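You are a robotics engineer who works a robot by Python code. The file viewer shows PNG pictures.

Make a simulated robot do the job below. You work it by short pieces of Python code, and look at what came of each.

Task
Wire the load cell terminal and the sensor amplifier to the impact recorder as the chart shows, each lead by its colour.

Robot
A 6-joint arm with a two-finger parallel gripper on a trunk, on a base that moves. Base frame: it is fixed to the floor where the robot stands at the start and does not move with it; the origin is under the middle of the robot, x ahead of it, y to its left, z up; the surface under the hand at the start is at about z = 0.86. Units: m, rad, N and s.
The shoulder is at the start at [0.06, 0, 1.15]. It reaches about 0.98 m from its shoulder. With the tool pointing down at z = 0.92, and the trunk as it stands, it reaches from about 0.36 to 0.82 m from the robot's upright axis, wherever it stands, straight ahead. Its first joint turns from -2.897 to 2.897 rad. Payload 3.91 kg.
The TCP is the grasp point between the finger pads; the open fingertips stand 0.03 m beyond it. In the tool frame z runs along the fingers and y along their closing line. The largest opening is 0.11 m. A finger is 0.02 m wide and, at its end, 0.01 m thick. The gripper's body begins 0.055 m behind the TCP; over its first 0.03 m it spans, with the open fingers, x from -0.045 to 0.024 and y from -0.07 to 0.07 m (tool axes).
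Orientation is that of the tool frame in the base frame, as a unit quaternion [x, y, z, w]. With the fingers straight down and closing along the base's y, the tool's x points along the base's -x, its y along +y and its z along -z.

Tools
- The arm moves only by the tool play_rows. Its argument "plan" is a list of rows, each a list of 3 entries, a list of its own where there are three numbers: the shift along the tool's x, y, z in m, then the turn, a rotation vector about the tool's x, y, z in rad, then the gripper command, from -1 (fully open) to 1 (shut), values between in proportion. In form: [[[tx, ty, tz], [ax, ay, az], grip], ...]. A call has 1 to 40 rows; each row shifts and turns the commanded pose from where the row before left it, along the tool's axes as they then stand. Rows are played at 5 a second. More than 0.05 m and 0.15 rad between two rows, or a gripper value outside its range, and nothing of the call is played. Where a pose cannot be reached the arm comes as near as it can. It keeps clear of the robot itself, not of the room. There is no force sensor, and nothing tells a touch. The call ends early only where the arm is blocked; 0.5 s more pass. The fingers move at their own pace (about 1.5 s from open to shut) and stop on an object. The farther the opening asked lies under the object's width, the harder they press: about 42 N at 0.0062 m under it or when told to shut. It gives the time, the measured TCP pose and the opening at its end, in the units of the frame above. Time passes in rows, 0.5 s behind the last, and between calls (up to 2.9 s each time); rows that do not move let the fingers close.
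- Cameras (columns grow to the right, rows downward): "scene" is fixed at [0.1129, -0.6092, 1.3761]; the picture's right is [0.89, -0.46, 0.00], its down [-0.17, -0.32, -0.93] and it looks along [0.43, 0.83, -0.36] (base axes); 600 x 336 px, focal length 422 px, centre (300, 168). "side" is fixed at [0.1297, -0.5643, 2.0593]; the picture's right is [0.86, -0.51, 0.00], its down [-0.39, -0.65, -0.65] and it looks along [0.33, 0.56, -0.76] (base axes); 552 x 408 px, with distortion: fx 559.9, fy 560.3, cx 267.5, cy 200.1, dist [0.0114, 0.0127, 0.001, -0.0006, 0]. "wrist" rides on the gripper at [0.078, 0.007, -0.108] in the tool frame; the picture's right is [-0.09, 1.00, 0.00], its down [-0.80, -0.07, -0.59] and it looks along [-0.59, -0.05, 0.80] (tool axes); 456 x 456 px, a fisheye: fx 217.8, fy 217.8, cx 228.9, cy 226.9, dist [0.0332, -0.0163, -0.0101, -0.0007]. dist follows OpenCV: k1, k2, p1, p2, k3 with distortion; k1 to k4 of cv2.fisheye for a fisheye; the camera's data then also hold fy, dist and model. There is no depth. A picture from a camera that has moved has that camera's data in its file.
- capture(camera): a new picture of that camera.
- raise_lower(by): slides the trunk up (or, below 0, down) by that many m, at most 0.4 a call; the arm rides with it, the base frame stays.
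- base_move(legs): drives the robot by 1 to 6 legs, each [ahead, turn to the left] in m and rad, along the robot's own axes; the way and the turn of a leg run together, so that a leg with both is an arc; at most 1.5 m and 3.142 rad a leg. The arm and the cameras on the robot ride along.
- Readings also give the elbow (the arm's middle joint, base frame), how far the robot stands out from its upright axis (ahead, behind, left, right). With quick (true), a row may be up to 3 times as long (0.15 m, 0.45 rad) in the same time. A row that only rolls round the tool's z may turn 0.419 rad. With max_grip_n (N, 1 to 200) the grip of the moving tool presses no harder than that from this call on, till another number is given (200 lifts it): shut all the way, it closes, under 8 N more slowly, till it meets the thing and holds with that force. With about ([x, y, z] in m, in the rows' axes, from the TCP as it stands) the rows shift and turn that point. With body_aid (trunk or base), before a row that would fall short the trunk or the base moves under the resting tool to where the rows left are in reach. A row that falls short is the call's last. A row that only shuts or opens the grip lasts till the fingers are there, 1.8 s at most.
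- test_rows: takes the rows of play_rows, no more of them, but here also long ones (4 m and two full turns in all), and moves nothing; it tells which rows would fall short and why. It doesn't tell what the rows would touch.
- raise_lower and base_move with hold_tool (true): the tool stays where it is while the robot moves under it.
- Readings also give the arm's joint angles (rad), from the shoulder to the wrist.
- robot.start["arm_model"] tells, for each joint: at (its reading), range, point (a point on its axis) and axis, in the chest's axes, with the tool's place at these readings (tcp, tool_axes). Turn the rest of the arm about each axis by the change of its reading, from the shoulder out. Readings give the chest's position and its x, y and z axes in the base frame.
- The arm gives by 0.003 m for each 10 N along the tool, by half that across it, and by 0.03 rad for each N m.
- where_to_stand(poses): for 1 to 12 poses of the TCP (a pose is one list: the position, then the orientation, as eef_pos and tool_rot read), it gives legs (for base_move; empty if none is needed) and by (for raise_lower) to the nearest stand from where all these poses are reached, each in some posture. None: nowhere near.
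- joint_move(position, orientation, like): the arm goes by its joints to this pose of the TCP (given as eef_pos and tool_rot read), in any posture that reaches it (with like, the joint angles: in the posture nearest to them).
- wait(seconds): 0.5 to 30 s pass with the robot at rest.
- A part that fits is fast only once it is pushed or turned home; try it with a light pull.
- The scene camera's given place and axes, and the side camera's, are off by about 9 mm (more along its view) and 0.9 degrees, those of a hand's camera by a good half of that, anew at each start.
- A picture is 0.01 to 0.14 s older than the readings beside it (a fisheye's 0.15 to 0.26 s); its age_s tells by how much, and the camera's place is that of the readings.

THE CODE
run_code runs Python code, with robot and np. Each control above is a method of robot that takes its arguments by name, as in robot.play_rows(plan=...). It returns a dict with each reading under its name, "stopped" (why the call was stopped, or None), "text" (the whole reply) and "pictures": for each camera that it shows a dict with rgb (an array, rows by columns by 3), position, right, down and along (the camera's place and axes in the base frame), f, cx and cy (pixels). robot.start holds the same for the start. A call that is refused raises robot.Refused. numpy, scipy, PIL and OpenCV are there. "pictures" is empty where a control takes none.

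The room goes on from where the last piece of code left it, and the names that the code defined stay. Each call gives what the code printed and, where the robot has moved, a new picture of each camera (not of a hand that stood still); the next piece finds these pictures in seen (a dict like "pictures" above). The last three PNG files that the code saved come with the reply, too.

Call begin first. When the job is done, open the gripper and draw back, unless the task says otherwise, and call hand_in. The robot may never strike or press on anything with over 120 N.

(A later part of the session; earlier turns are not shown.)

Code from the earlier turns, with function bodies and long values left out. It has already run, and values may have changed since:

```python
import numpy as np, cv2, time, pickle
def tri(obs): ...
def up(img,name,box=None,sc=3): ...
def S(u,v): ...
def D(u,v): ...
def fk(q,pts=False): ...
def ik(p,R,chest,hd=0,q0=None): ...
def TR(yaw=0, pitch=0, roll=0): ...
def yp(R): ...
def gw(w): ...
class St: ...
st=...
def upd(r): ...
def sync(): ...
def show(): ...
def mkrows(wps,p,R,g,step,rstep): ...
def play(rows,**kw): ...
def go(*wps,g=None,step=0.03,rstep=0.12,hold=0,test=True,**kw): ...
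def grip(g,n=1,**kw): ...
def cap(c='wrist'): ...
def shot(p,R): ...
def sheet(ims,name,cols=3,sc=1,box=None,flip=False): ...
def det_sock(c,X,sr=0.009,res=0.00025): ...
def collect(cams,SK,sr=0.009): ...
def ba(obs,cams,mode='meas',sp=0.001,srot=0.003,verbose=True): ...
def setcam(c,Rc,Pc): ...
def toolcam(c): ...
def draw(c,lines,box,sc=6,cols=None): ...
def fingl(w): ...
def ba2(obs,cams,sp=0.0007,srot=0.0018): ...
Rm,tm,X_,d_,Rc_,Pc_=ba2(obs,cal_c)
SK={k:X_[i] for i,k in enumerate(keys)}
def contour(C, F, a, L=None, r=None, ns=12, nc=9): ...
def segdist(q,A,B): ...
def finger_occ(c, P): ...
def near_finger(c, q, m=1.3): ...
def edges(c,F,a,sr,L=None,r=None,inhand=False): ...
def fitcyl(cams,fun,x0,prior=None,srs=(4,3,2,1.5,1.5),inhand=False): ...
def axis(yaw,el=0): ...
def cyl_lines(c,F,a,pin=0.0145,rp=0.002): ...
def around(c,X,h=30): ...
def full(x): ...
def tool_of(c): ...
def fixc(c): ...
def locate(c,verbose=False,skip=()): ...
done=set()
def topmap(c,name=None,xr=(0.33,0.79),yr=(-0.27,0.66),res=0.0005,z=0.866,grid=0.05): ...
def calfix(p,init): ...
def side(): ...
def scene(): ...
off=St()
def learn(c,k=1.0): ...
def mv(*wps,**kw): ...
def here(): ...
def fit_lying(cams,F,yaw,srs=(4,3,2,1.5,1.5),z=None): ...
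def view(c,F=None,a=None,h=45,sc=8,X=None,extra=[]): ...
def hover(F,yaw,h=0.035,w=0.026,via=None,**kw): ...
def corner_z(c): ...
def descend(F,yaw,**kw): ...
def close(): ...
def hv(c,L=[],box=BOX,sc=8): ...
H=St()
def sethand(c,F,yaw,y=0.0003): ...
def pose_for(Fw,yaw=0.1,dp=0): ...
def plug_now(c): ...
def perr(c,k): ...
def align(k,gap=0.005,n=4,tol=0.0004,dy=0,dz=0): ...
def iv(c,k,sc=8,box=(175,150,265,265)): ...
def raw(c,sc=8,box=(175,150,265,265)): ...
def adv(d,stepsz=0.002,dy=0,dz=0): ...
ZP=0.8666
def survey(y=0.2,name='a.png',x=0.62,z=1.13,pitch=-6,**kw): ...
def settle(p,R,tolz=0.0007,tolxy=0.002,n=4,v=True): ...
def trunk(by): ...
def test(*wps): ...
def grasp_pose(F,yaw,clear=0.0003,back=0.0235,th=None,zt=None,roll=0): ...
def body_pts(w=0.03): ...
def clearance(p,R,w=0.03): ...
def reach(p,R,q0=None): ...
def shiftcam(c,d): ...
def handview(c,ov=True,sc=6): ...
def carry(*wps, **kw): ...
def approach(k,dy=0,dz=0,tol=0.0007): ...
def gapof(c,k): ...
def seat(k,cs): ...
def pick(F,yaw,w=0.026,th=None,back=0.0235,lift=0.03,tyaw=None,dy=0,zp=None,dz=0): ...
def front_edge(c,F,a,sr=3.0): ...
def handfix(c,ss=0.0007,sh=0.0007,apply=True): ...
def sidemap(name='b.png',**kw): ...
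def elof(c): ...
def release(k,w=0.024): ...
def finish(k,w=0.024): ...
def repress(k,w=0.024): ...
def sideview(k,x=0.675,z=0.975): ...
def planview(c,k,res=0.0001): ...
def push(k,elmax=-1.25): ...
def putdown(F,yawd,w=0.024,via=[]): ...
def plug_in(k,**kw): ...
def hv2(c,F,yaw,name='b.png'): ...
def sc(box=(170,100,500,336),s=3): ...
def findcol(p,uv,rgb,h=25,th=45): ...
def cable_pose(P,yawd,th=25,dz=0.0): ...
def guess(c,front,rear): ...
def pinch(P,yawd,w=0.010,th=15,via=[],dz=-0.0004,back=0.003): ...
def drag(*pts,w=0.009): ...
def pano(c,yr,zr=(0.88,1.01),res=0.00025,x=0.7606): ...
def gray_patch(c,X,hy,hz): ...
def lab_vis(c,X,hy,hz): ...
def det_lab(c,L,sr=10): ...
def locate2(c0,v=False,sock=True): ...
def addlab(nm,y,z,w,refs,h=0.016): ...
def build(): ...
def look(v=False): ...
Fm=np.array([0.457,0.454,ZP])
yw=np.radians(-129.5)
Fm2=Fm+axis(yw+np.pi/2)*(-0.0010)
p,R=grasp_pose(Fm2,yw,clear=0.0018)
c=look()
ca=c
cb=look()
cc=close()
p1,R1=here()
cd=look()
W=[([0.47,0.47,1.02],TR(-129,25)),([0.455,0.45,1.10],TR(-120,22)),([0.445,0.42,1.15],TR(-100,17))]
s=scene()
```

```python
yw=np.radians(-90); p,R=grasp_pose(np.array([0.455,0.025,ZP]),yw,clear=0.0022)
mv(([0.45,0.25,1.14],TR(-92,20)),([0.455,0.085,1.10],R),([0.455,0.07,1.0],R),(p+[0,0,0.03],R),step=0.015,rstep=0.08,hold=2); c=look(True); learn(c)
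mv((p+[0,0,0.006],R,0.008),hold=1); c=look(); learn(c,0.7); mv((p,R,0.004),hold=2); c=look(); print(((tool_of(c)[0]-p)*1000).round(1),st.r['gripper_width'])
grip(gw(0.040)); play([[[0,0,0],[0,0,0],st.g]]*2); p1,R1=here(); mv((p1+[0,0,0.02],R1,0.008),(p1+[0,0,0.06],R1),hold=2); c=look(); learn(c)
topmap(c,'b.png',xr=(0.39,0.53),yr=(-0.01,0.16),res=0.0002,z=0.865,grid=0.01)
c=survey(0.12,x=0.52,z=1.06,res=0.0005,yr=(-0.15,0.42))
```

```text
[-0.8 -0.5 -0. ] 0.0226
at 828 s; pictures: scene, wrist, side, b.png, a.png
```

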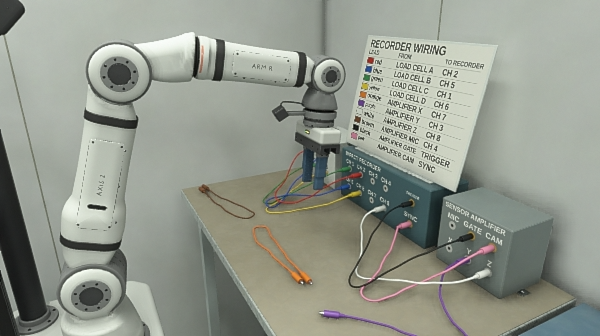

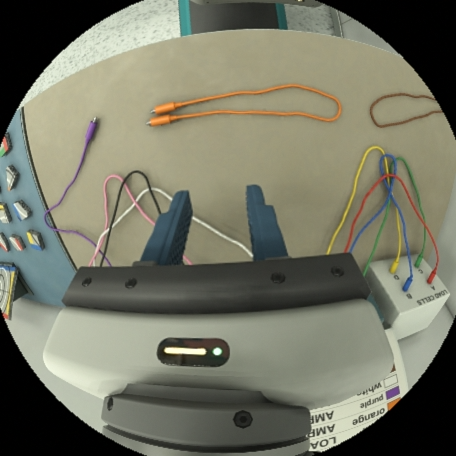

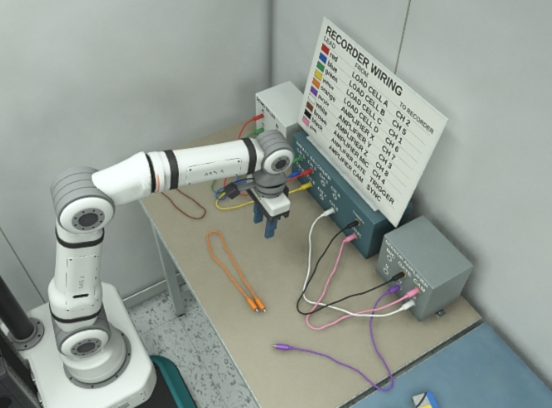

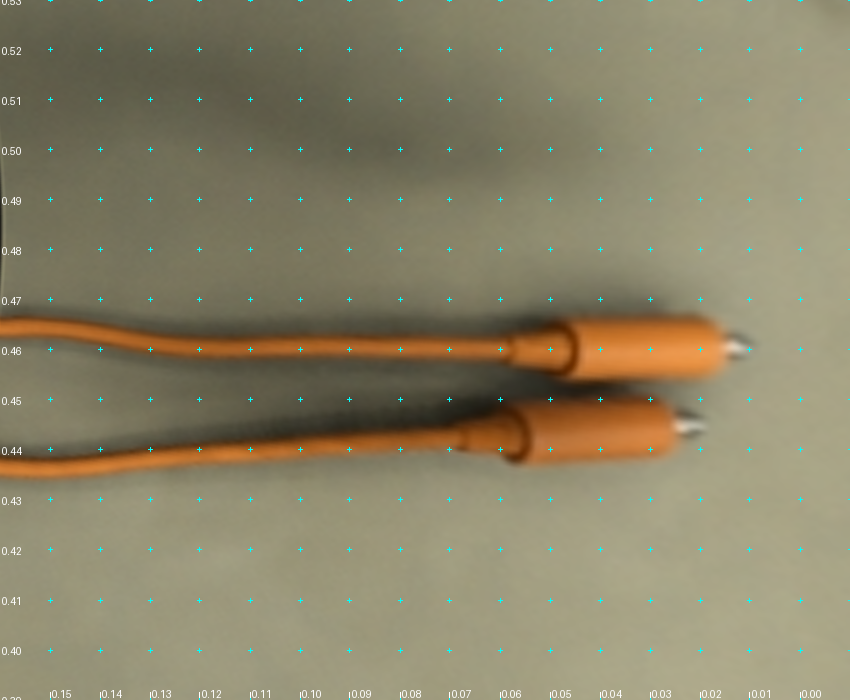

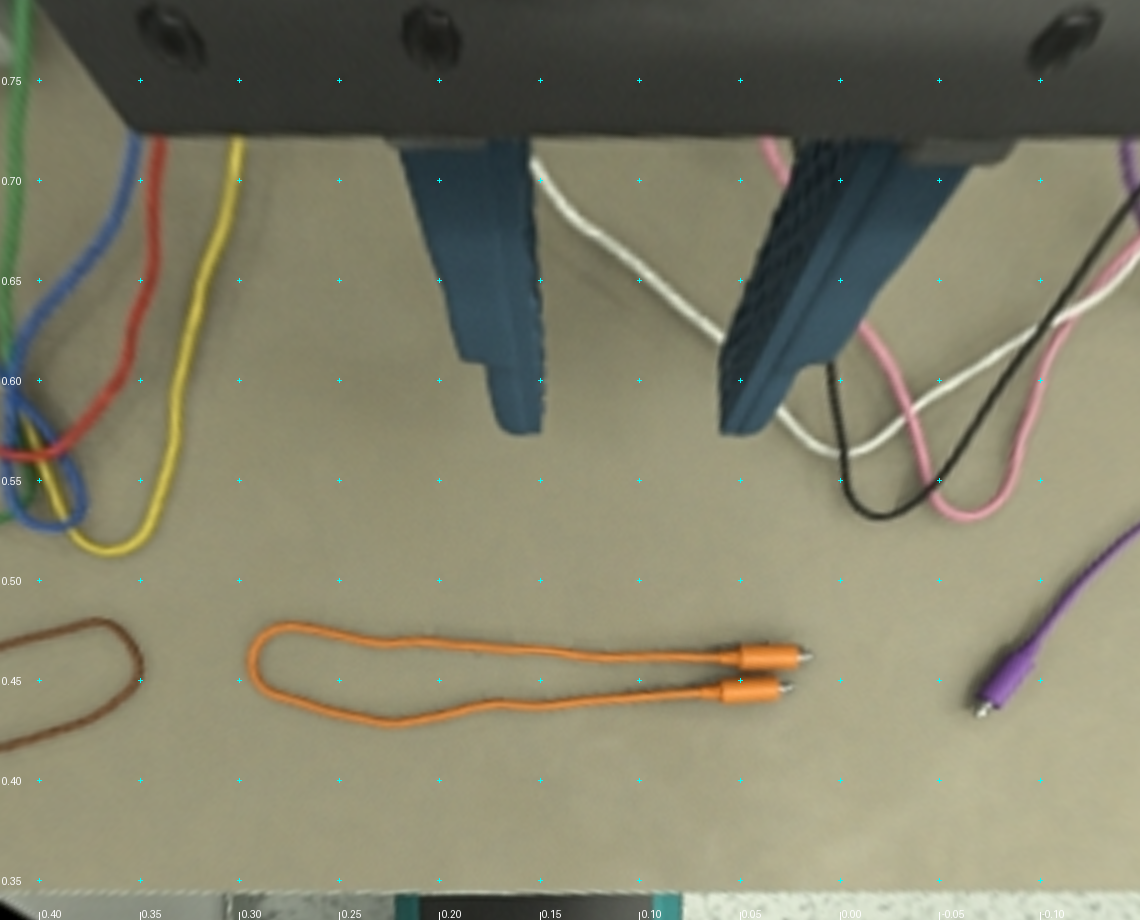

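```python
ok=pinch([0.461,0.088],-90,w=0.010,via=[([0.47,0.10,1.02],TR(-90,15))]); print(ok)
if ok:
    c=drag(([0.482,0.090],-84),([0.503,0.094],-78))
    topmap(c,'a.png',xr=(0.40,0.56),yr=(-0.01,0.16),res=0.0002,z=ZP,grid=0.01)
```

```text
pinch err [-0.1 -0.7  0.1]
w 0.0029
True
w 0.0027
at 840 s; pictures: scene, wrist, side, b.png, a.png
```

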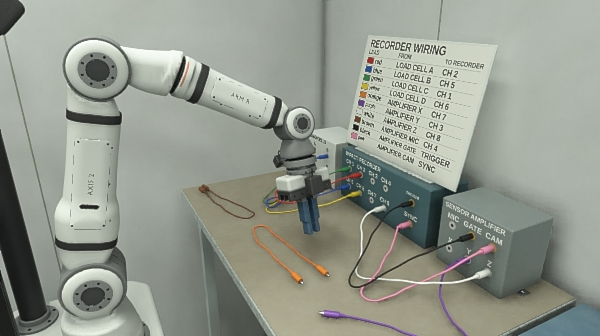

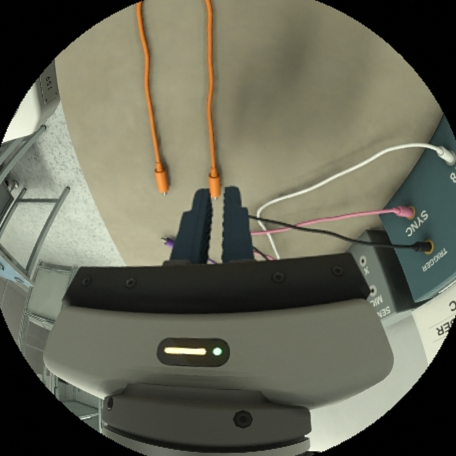

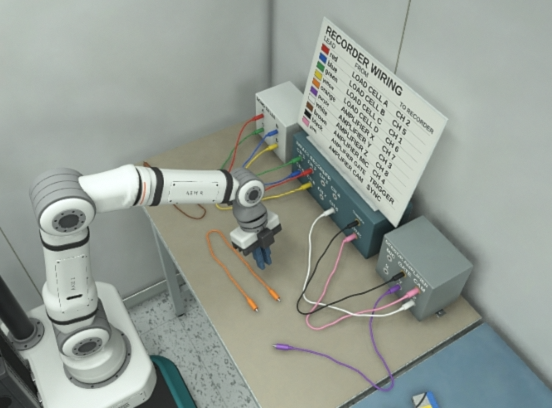

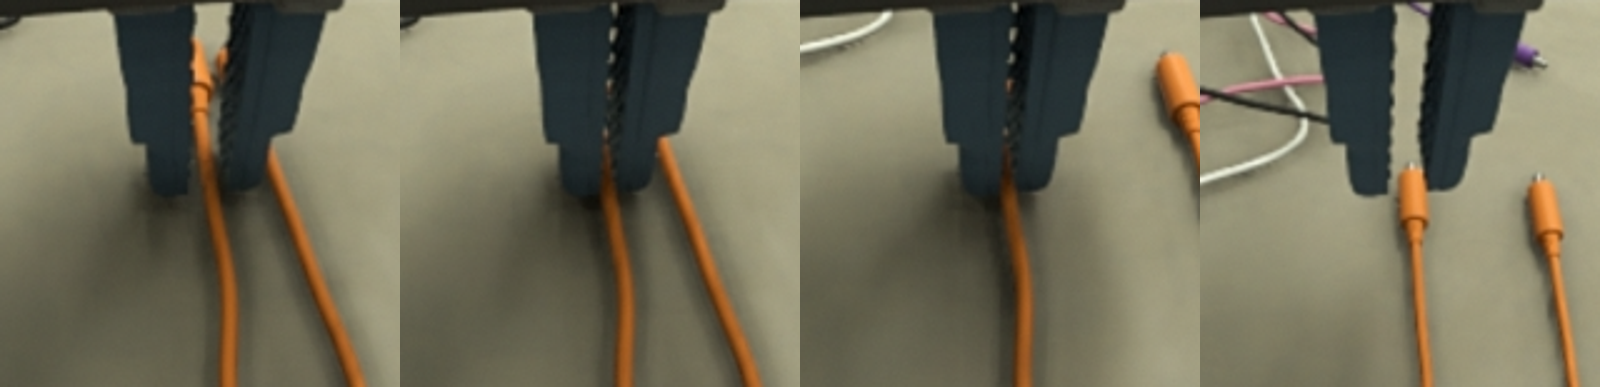

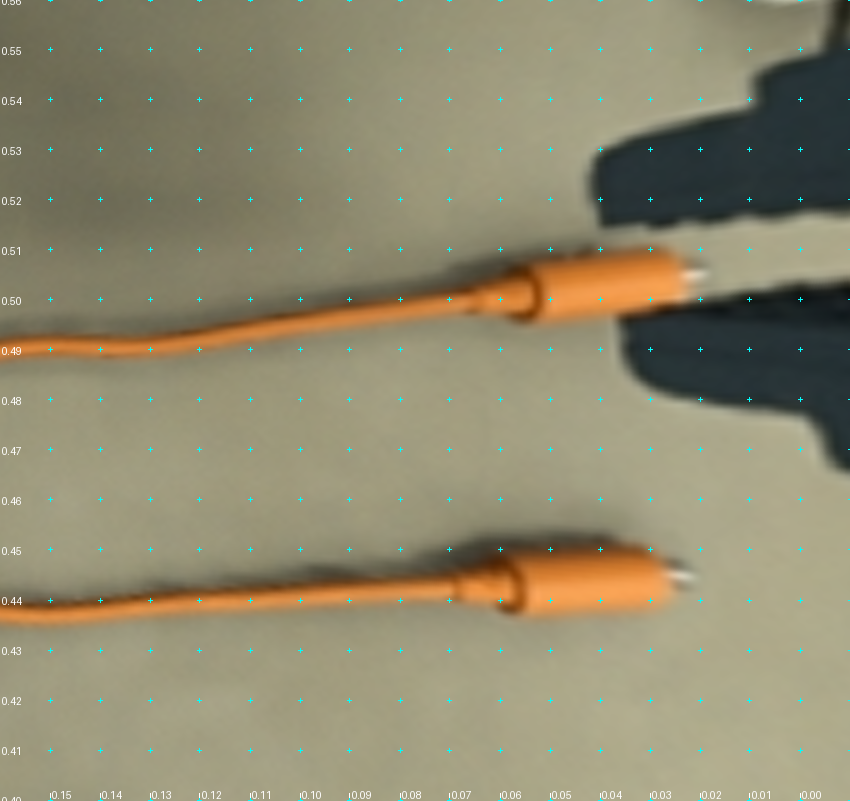

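```python
PIN=0.010
c,F,yaw=hover([0.504,0.028],np.radians(-82),w=0.023); hv2(c,F,yaw)
ok=pick(F,yaw,w=0.023)
if ok:
    W=[([0.57,0.08,0.925],-62),([0.65,0.165,0.93],-32),([0.69,0.218,0.925],-3),([0.705,0.22,0.909],0)]
    print([clearance(*pose_for(w[0],w[1]))['panel'] for w in W])
    carry(*W,step=0.015,hold=2)
    c=look(True); perr(c,'CH7'); tc=setcam(c,Rm,tm); handfix(c,apply=False)
    sheet([np.ascontiguousarray(draw(tc,L,(198,180,243,232),12)[::-1,::-1]) for L in ([],cyl_lines(tc,H.F,H.a,pin=PIN))],'c.png',2)
```

```text
plug [0.5049 0.0293 0.8666] -83.2 n 36 med 0.15 shift [0.9 1.3 0. ]
pre [ 0.7 -0.2  7.5] ns 1
down [-1.2 -0.2  0.4] corner 0.4
width 0.011
corner 0.1
refit [-1.  -2.1  0. ] 0.2 37
handfix edge px 0.1 grad 25 ds,dh mm [0.04 0.06]
handfix edge px 0.0 grad 24 ds,dh mm [0. 0.]
hand [-0.0155  0.0001  0.036 ] 25.02 w 0.011
[161.1, 100.7, 73.7, 60.0]
   tip-socket mm [-40.4  -1.3   2.6] front gap 50.4 yaw,el [-0.05 -0.21] ns 2
handfix edge px -0.3 grad 17 ds,dh mm [-0.11 -0.18]
at 850 s; pictures: scene, wrist, side, b.png, a.png, c.png
```

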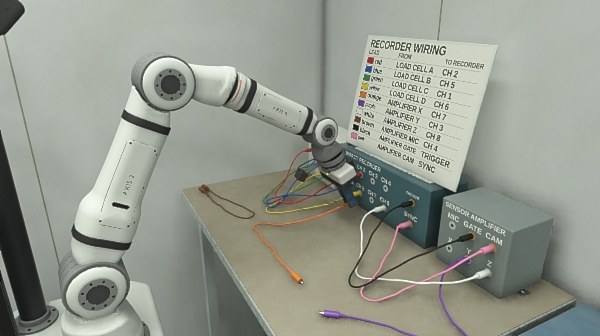

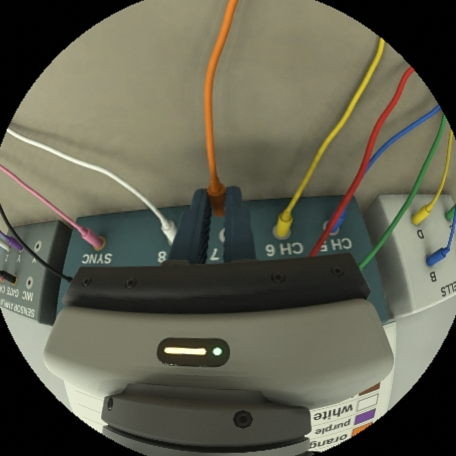

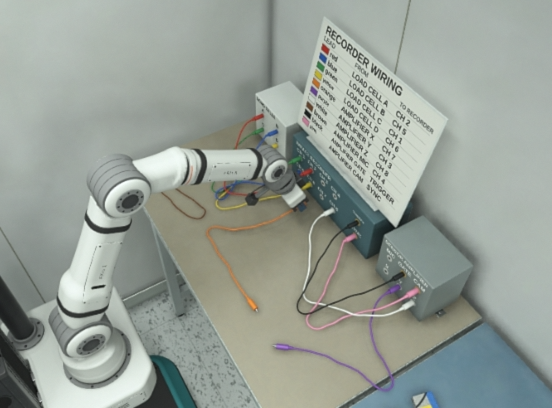

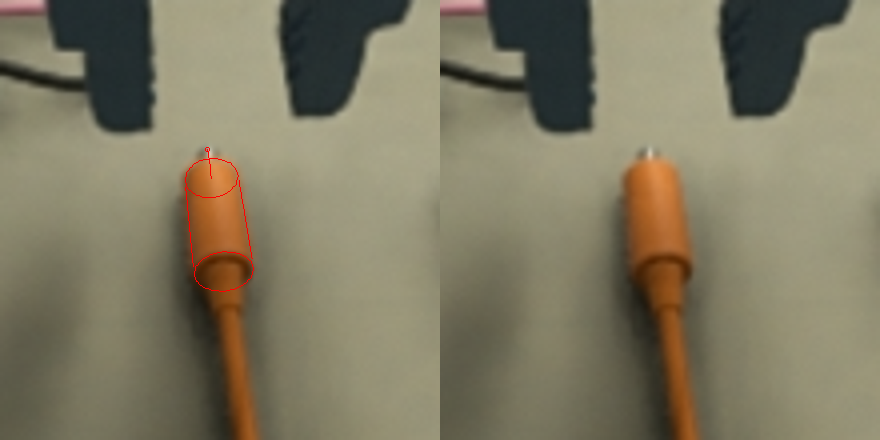

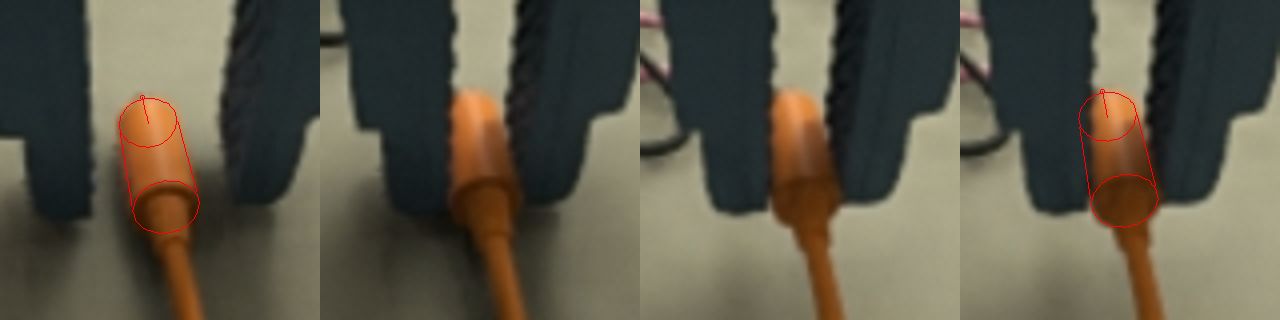

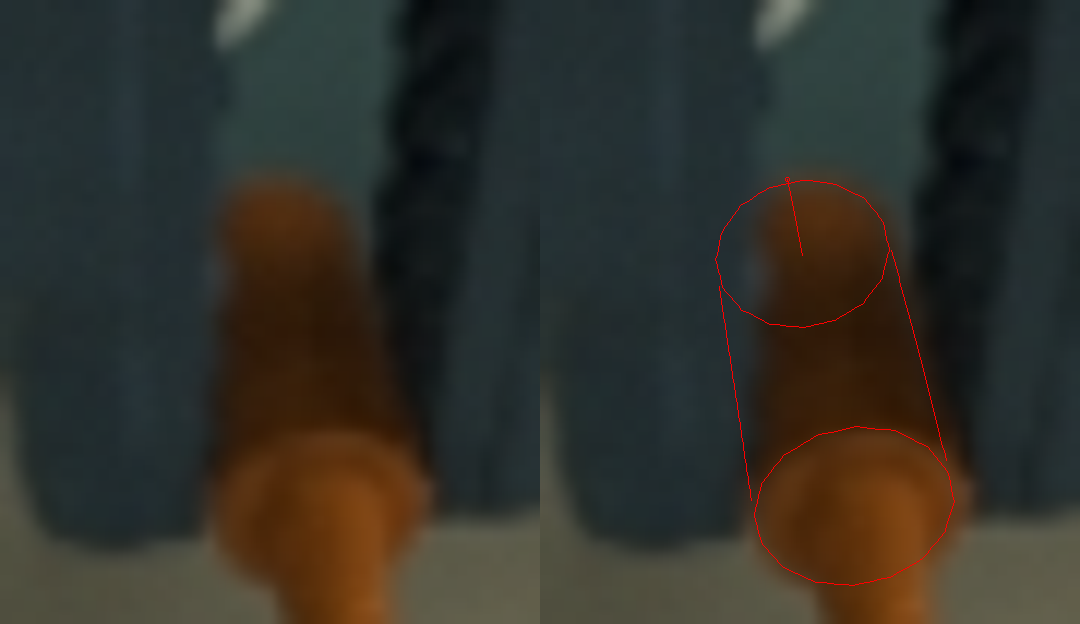

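```python
learn(c)
c=plug_in('CH7'); print(done)
if 'CH7' in done: c=survey(0.12,x=0.56,z=1.08,res=0.0005,yr=(-0.2,0.42))
```

```text
tip-socket mm [-18.6  -0.2  -0.6] front gap 28.6 yaw,el [0.41 0.19] ns 3
   tip-socket mm [-12.5  -0.7   0.5] front gap 22.5 yaw,el [-0.11 -0.27] ns 5
   tip-socket mm [-6.  -0.2 -0.5] front gap 16.0 yaw,el [-0.1   0.34] ns 5
   tip-socket mm [-2.   1.4  0.9] front gap 12.0 yaw,el [ 0.29 -0.13] ns 6
   tip-socket mm [-2.7  0.6  0.4] front gap 12.7 yaw,el [ 0.27 -0.14] ns 6
   tip-socket mm [-3.3 -0.9 -0.2] front gap 13.3 yaw,el [ 0.28 -0.1 ] ns 5
   tip-socket mm [-2.5 -0.6  0.2] front gap 12.5 yaw,el [-0.18 -0.07] ns 6
  cmd 6.5 depth 3.8 gap 6.2 y 0.1 z -0.8 el -0.28
  cmd 10.5 depth 5.4 gap 4.6 y 0.0 z -0.8 el -0.68
  cmd 16.1 depth 10.0 gap -0.0 y -0.0 z -1.0 el -0.97
  cmd 18.1 depth 11.8 gap -1.8 y -0.0 z -0.7 el -0.78
  cmd 20.1 depth 12.2 gap -2.2 y 0.0 z -1.0 el -0.84
  cmd 22.1 depth 12.3 gap -2.3 y -0.0 z -1.1 el -1.16
  cmd 24.1 depth 12.3 gap -2.3 y -0.0 z -1.1 el -1.30
home gap -2.3 w 0.011
pull: moved -0.1 el 0.41
re-press 0.1 el -1.15
relax 0.1 el 0.05
seat offset mm 0.26 71
{'B', 'CAM', 'SYNC', 'CH1', 'Z', 'CH6', 'CH7', 'TRIG', 'D', 'CH5', 'CH2', 'CH8', 'GATE', 'C', 'A', 'Y'}
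at 870 s; pictures: scene, wrist, side, c.png, a.png
```

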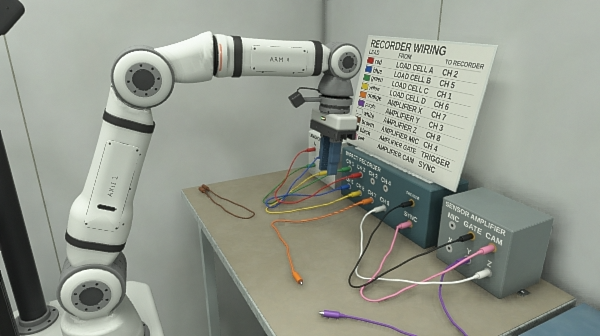

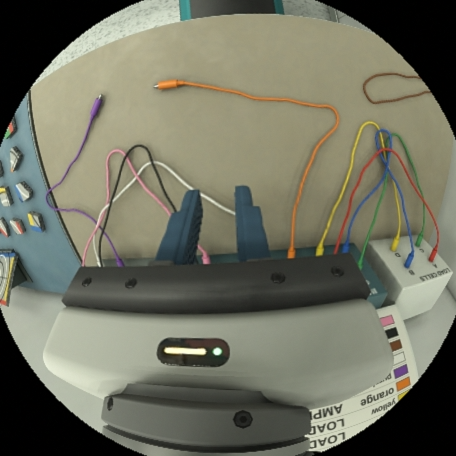

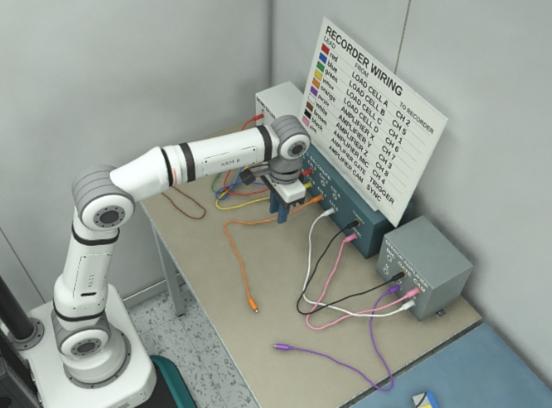

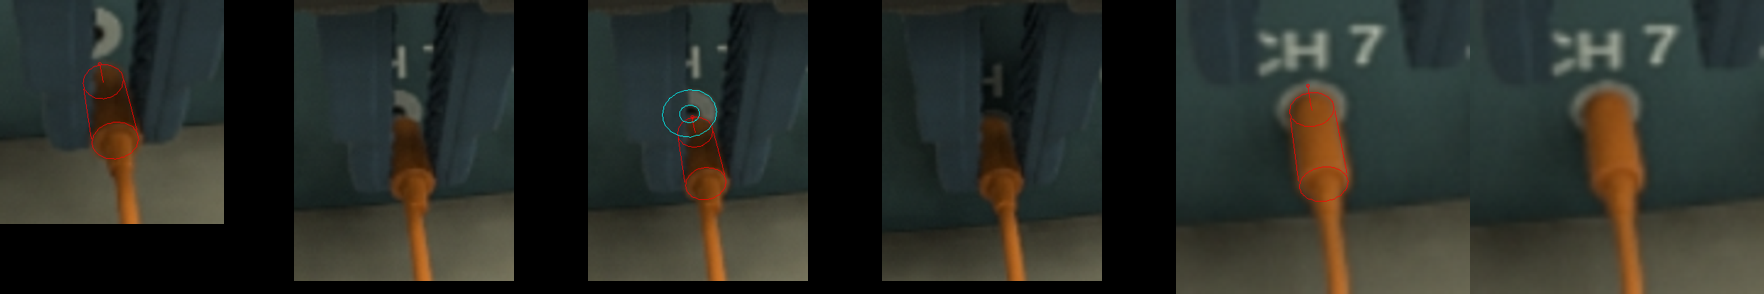

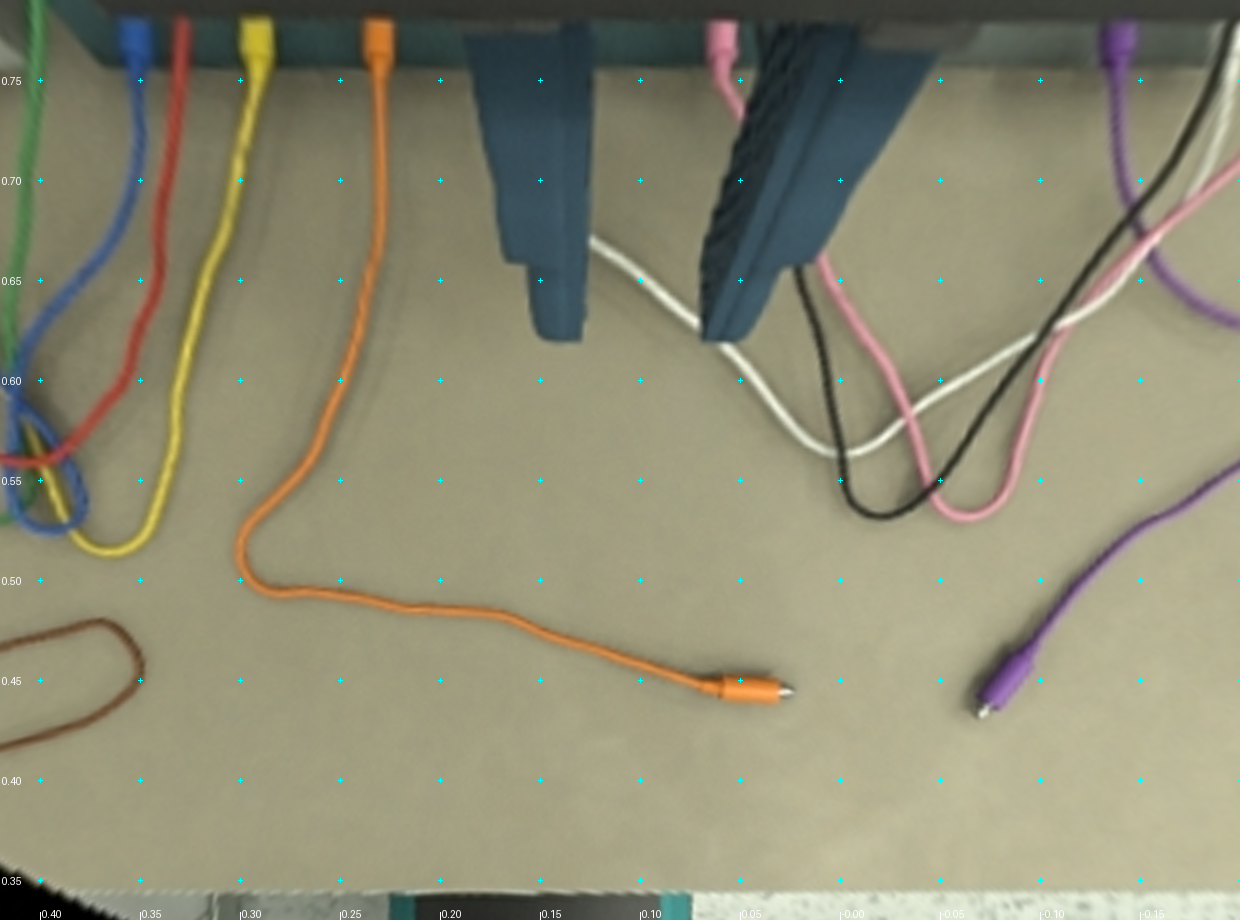

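```python
c,F,yaw=hover([0.445,0.031],np.radians(-92),w=0.023,via=[([0.46,0.06,1.02],TR(-92,25))]); hv2(c,F,yaw)
ok=pick(F,yaw,w=0.023)
if ok:
    W=[([0.47,0.03,0.96],-85),([0.59,-0.01,1.005],-52),([0.68,-0.05,1.0],-15),([0.705,-0.052,0.95],0),([0.705,-0.056,0.909],0)]
    print([clearance(*pose_for(w[0],w[1]))['panel'] for w in W])
    carry(*W,step=0.015,hold=2)
    c=look(True); perr(c,'X'); tc=setcam(c,Rm,tm); handfix(c,apply=False)
    sheet([np.ascontiguousarray(draw(tc,L,(198,180,243,232),12)[::-1,::-1]) for L in ([],cyl_lines(tc,H.F,H.a,pin=PIN))],'c.png',2)
    s=scene(); up(s['rgb'],'b.png',(280,160,560,336),5)
```

```text
plug [0.4437 0.031  0.8666] -95.3 n 37 med 0.24 shift [-1.3  0.   0. ]
pre [1.2 1.  5.9] ns 0
down [ 1.  -1.2 -0.6] corner -0.6
width 0.0111
corner -0.3
refit [-0.1 -0.7  0. ] 1.8 37
handfix edge px 0.2 grad 37 ds,dh mm [0.07 0.12]
handfix edge px 0.2 grad 33 ds,dh mm [0.07 0.12]
hand [-0.0133  0.0001  0.0344] 24.93 w 0.0111
[256.1, 150.9, 75.7, 57.3, 57.3]
  locate2 sock 2 lab 1 d [0.2 0.2 0.2] [ 0. -0. -0.] res 0.02 vs sock [ 0.2  0.2 -0. ]
   tip-socket mm [-44.1   0.2   3.5] front gap 54.1 yaw,el [0.37 0.44] ns 3
handfix edge px 0.0 grad 28 ds,dh mm [0. 0.]
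at 884 s; pictures: scene, wrist, side, a.png, c.png, b.png
```

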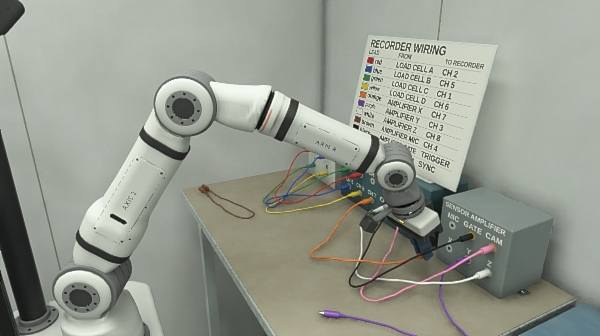

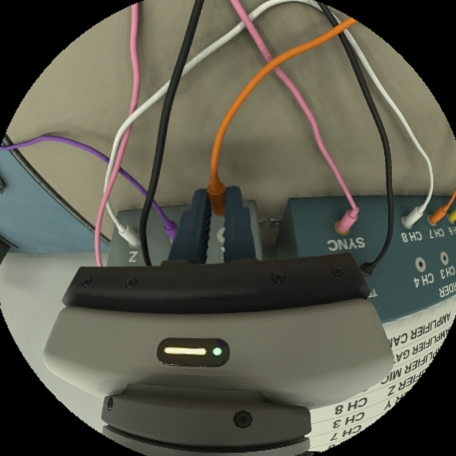

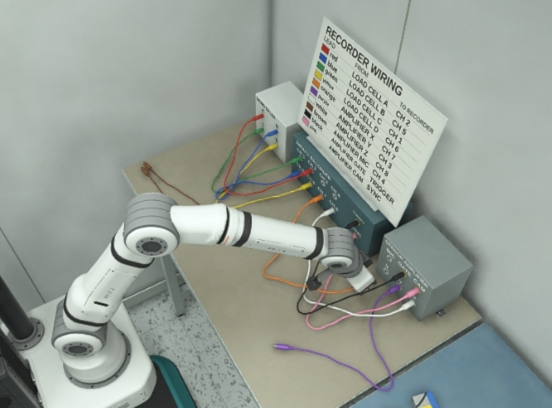

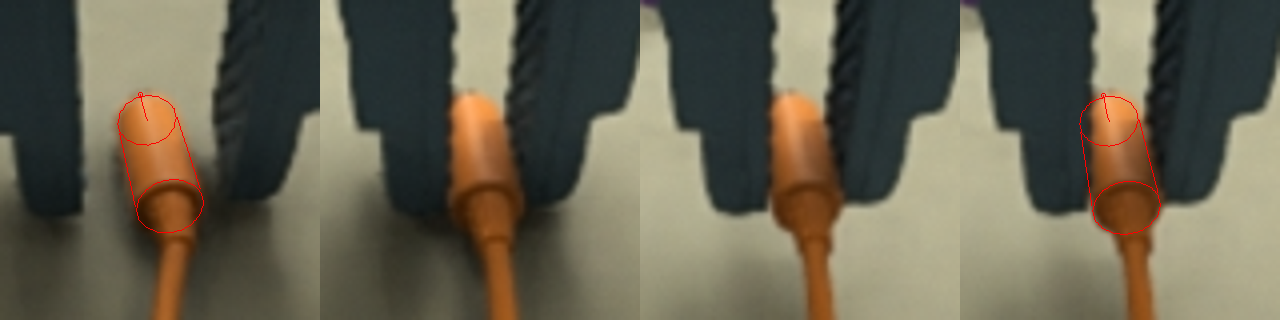

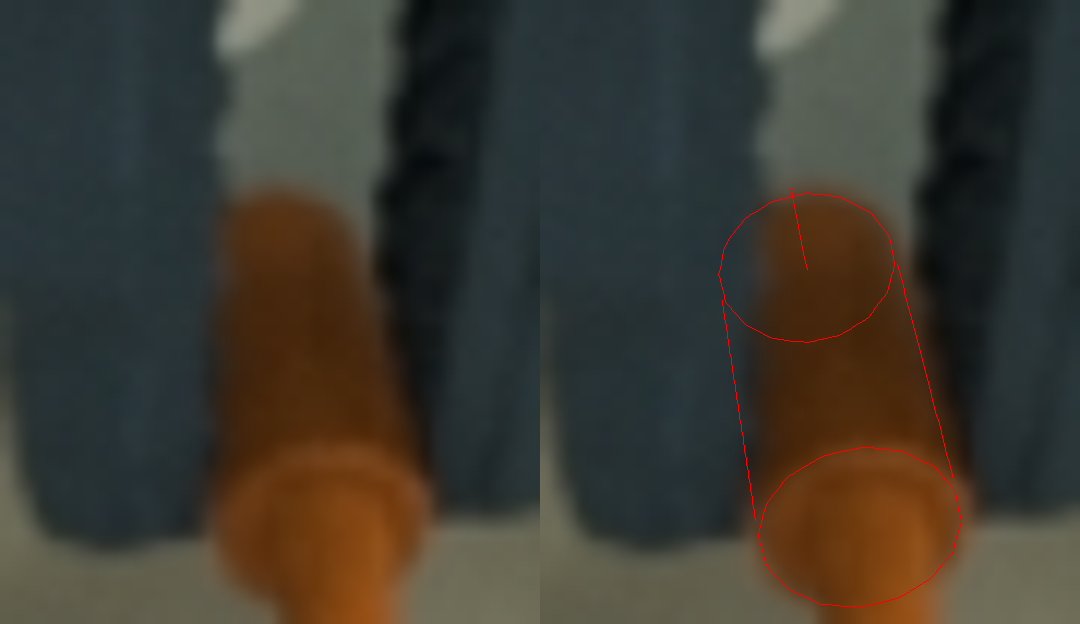

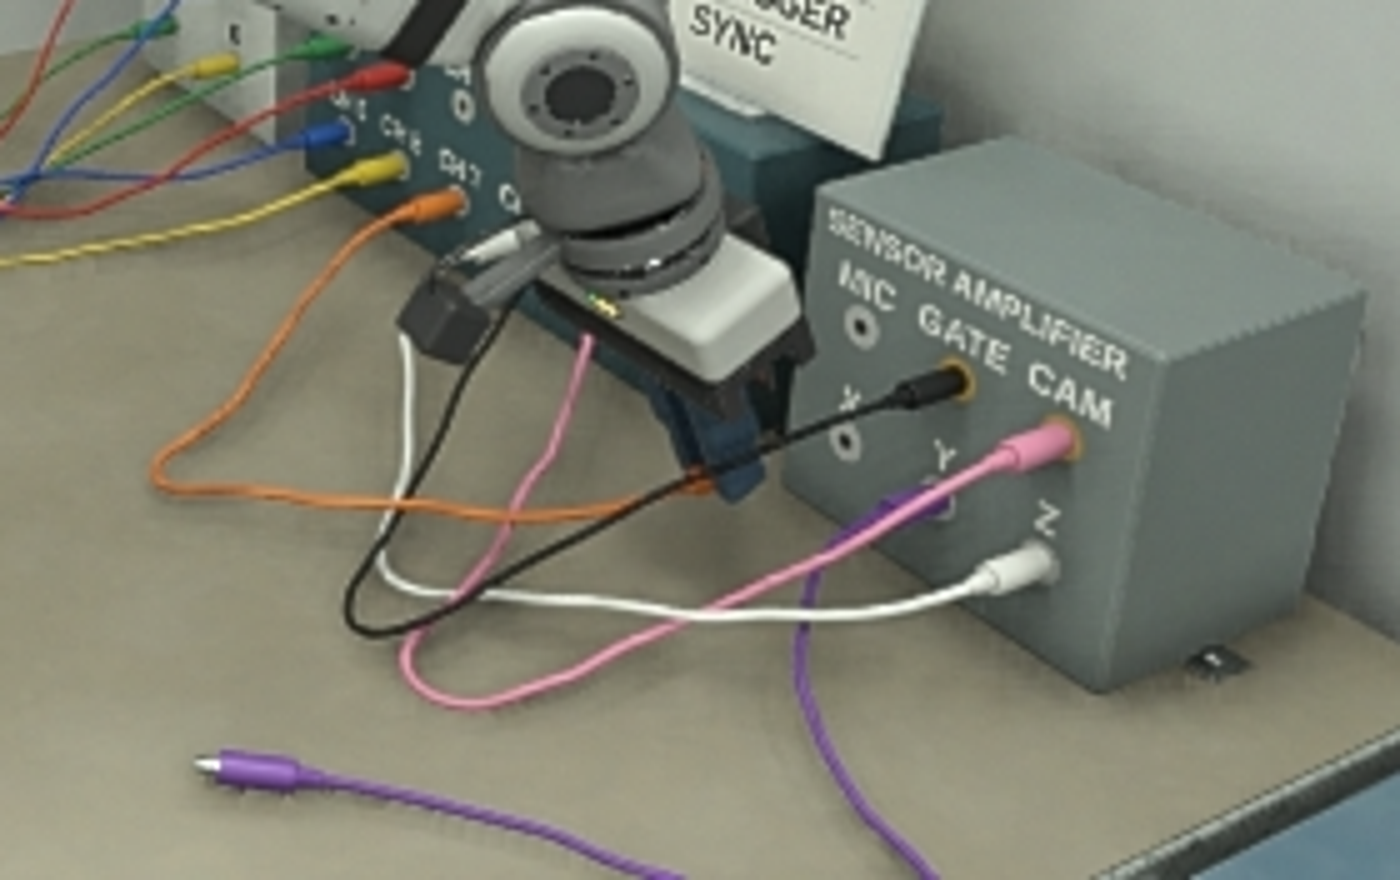

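```python
learn(c); c=approach('X')
s=scene(); up(s['rgb'],'b.png',(400,190,510,290),9); sheet([raw(c,5),iv(c,'X',5)],'a.png',2)
p,R=pose_for(SK['X']); 
for x in (-0.045,-0.02,0,0.024): print((p+R@np.array([x,-0.05,-0.055])).round(3))
```

```text
tip-socket mm [-18.9  -0.4   1.2] front gap 28.9 yaw,el [-0.27 -0.34] ns 7
   tip-socket mm [-9.9 -0.1  0.7] front gap 19.9 yaw,el [0.31 0.24] ns 6
   tip-socket mm [-7.6  0.1 -0.1] front gap 17.6 yaw,el [0.21 0.17] ns 6
   tip-socket mm [-2.4  1.2 -0.6] front gap 12.4 yaw,el [ 0.26 -0.37] ns 6
   tip-socket mm [-1.9 -0.8  0.2] front gap 11.9 yaw,el [-0.14 -0.01] ns 6
   tip-socket mm [-3.7  0.1 -0.4] front gap 13.7 yaw,el [-0.15 -0.06] ns 6
[ 0.749 -0.107  0.998]
[ 0.727 -0.107  0.988]
[ 0.708 -0.107  0.979]
[ 0.687 -0.107  0.969]
at 890 s; pictures: scene, wrist, side, b.png, a.png
```

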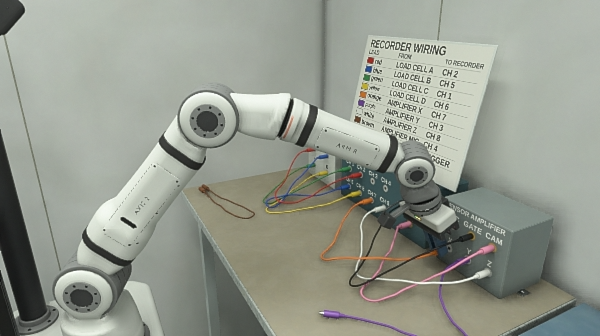

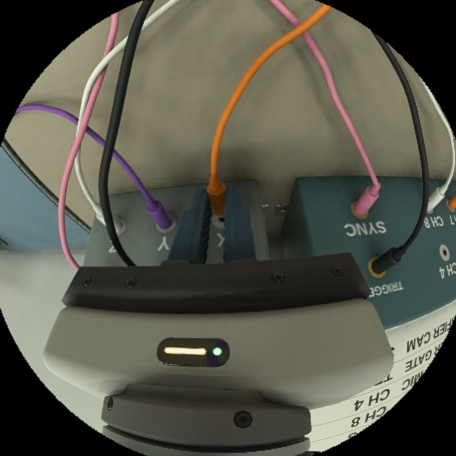

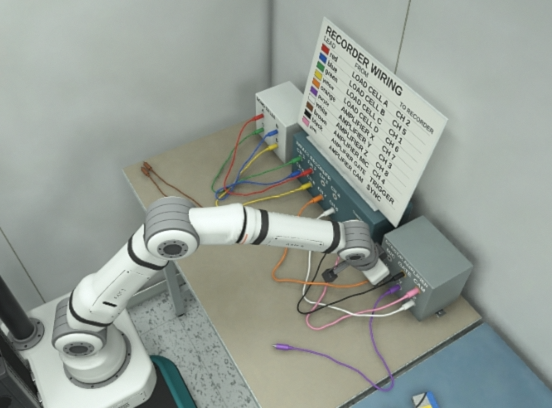

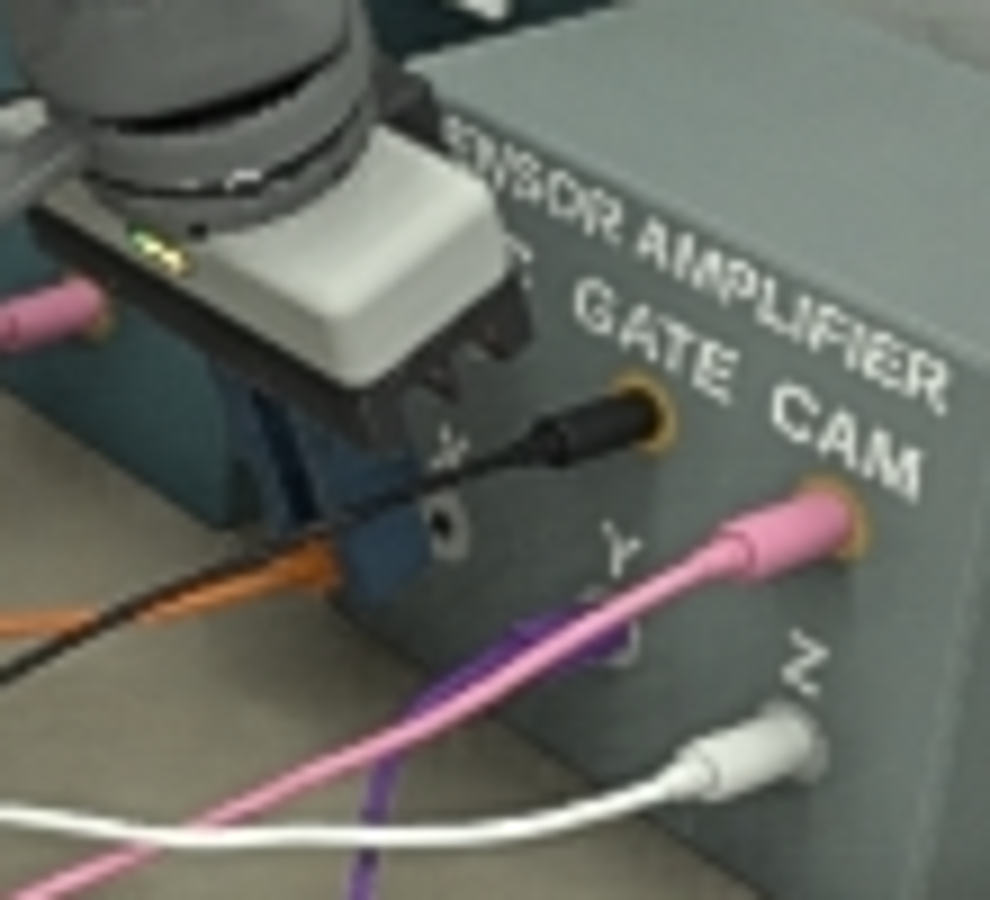

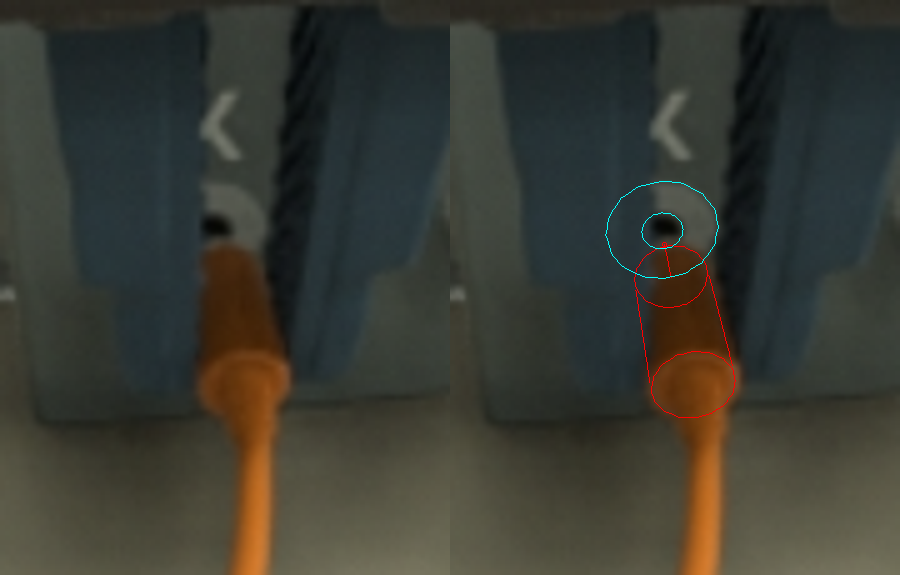

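```python
if push('X'):
    c=finish('X'); print(done)
    c=survey(0.0,x=0.56,z=1.08,res=0.0005,yr=(-0.33,0.32))
```

```text
cmd 7.7 depth 3.6 gap 6.4 y 0.1 z -0.8 el -0.16
  cmd 11.7 depth 6.2 gap 3.8 y 0.5 z -1.3 el -0.43
  cmd 16.4 depth 8.9 gap 1.1 y 0.3 z -0.9 el -0.50
  cmd 18.4 depth 10.9 gap -0.9 y 0.5 z -0.9 el -0.69
  cmd 20.4 depth 11.7 gap -1.7 y 0.4 z -0.9 el -0.84
  cmd 22.4 depth 11.6 gap -1.6 y 0.4 z -0.9 el -0.95
  cmd 24.4 depth 11.7 gap -1.7 y 0.4 z -1.1 el -1.06
  cmd 26.4 depth 11.6 gap -1.6 y 0.5 z -1.1 el -1.59
home gap -1.6 w 0.0111
pull: moved -0.1 el 0.16
re-press 0.0 el -1.46
relax -0.0 el -0.33
seat offset mm 0.33 73
{'B', 'CAM', 'SYNC', 'CH1', 'Z', 'CH6', 'CH7', 'TRIG', 'D', 'CH5', 'CH2', 'CH8', 'GATE', 'X', 'C', 'A', 'Y'}
at 903 s; pictures: scene, wrist, side, c.png, a.png
```

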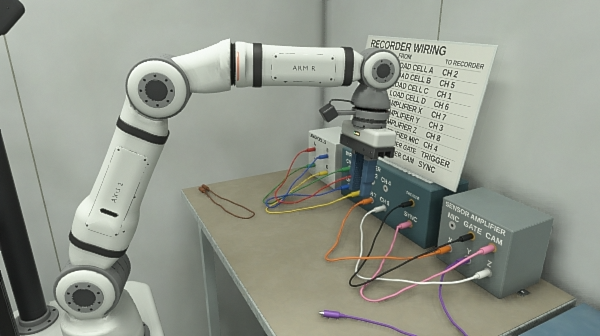

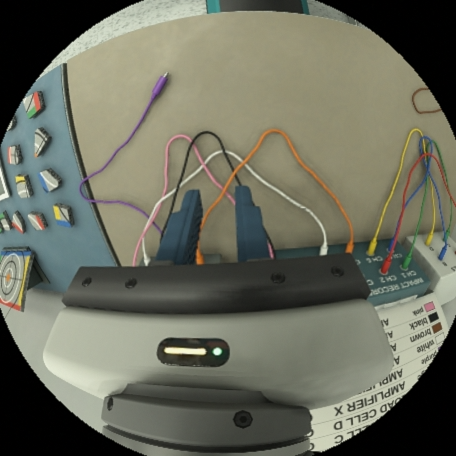

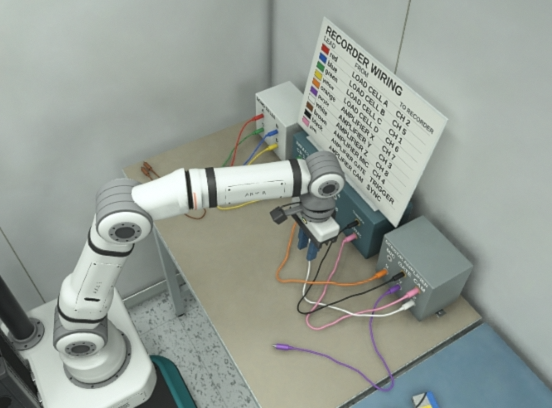

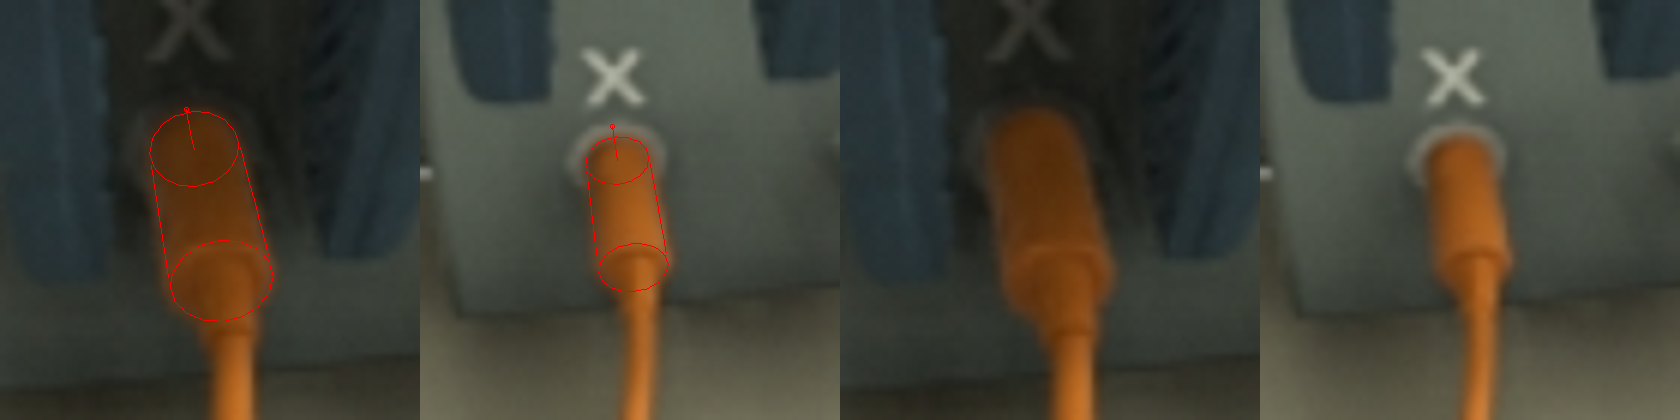

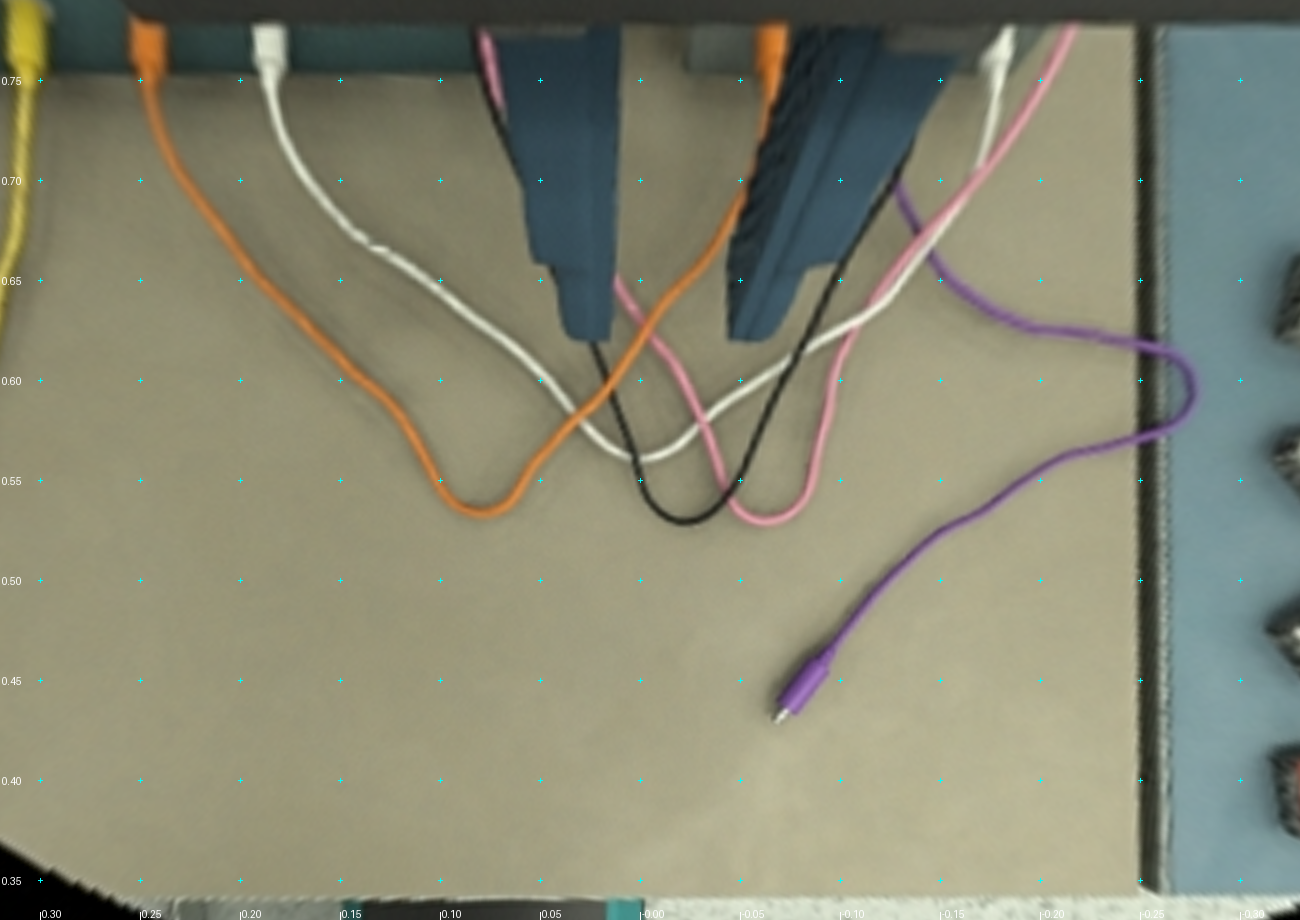

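```python
def test_wps(W):
    rows,_=mkrows([(np.asarray(w[0])+off.p,off.R@w[1]) for w in W],st.cp,st.cR,st.g,0.05,0.15)
    return robot.test_rows(plan=rows[:40])['text'],len(rows)
W=[]
for P,yd in (([0.457,-0.09],-38),([0.44,0.0],-50),([0.435,0.08],-55),([0.425,0.15],-60),([0.42,0.19],-60)):
    p,R=grasp_pose(np.array(P+[ZP]),np.radians(yd),th=15); W.append((p+[0,0,0.01],R)); print(P,reach(p,R))
print(test_wps(W))
p,R=grasp_pose(np.array([0.405,0.215,ZP]),np.radians(120)); print(reach(p,R,[0,0.3,0,1.8,0,1.3,-2]))
c,F1,yaw=hover([0.457,-0.091],np.radians(-38),w=0.023,th=15,via=[([0.46,-0.07,1.0],TR(-38,15))]); hv2(c,F1,yaw)
```

```text
[0.457, -0.09] (array([ 0.62,  0.11,  0.  ,  2.13, -0.02,  0.63,  0.07]), np.float64(0.0))
[0.44, 0.0] (array([ 0.38, -0.01,  0.  ,  2.28, -0.2 ,  0.65,  0.64]), np.float64(0.0))
[0.435, 0.08] (array([ 0.14, -0.06,  0.  ,  2.33, -0.3 ,  0.71,  1.04]), np.float64(0.0))
[0.425, 0.15] (array([-0.1 , -0.08,  0.  ,  2.35, -0.34,  0.79,  1.38]), np.float64(0.0))
[0.42, 0.19] (array([-0.22, -0.07,  0.  ,  2.35, -0.35,  0.82,  1.51]), np.float64(0.0))
('every row is in reach', 13)
(array([ 0.17,  0.13,  0.  ,  2.16,  0.36,  1.17, -2.46]), np.float64(0.0))
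plug [ 0.461  -0.0917  0.8666] -38.4 n 35 med 0.12 shift [ 4.  -0.7  0. ]
at 906 s; pictures: scene, wrist, side, b.png
```

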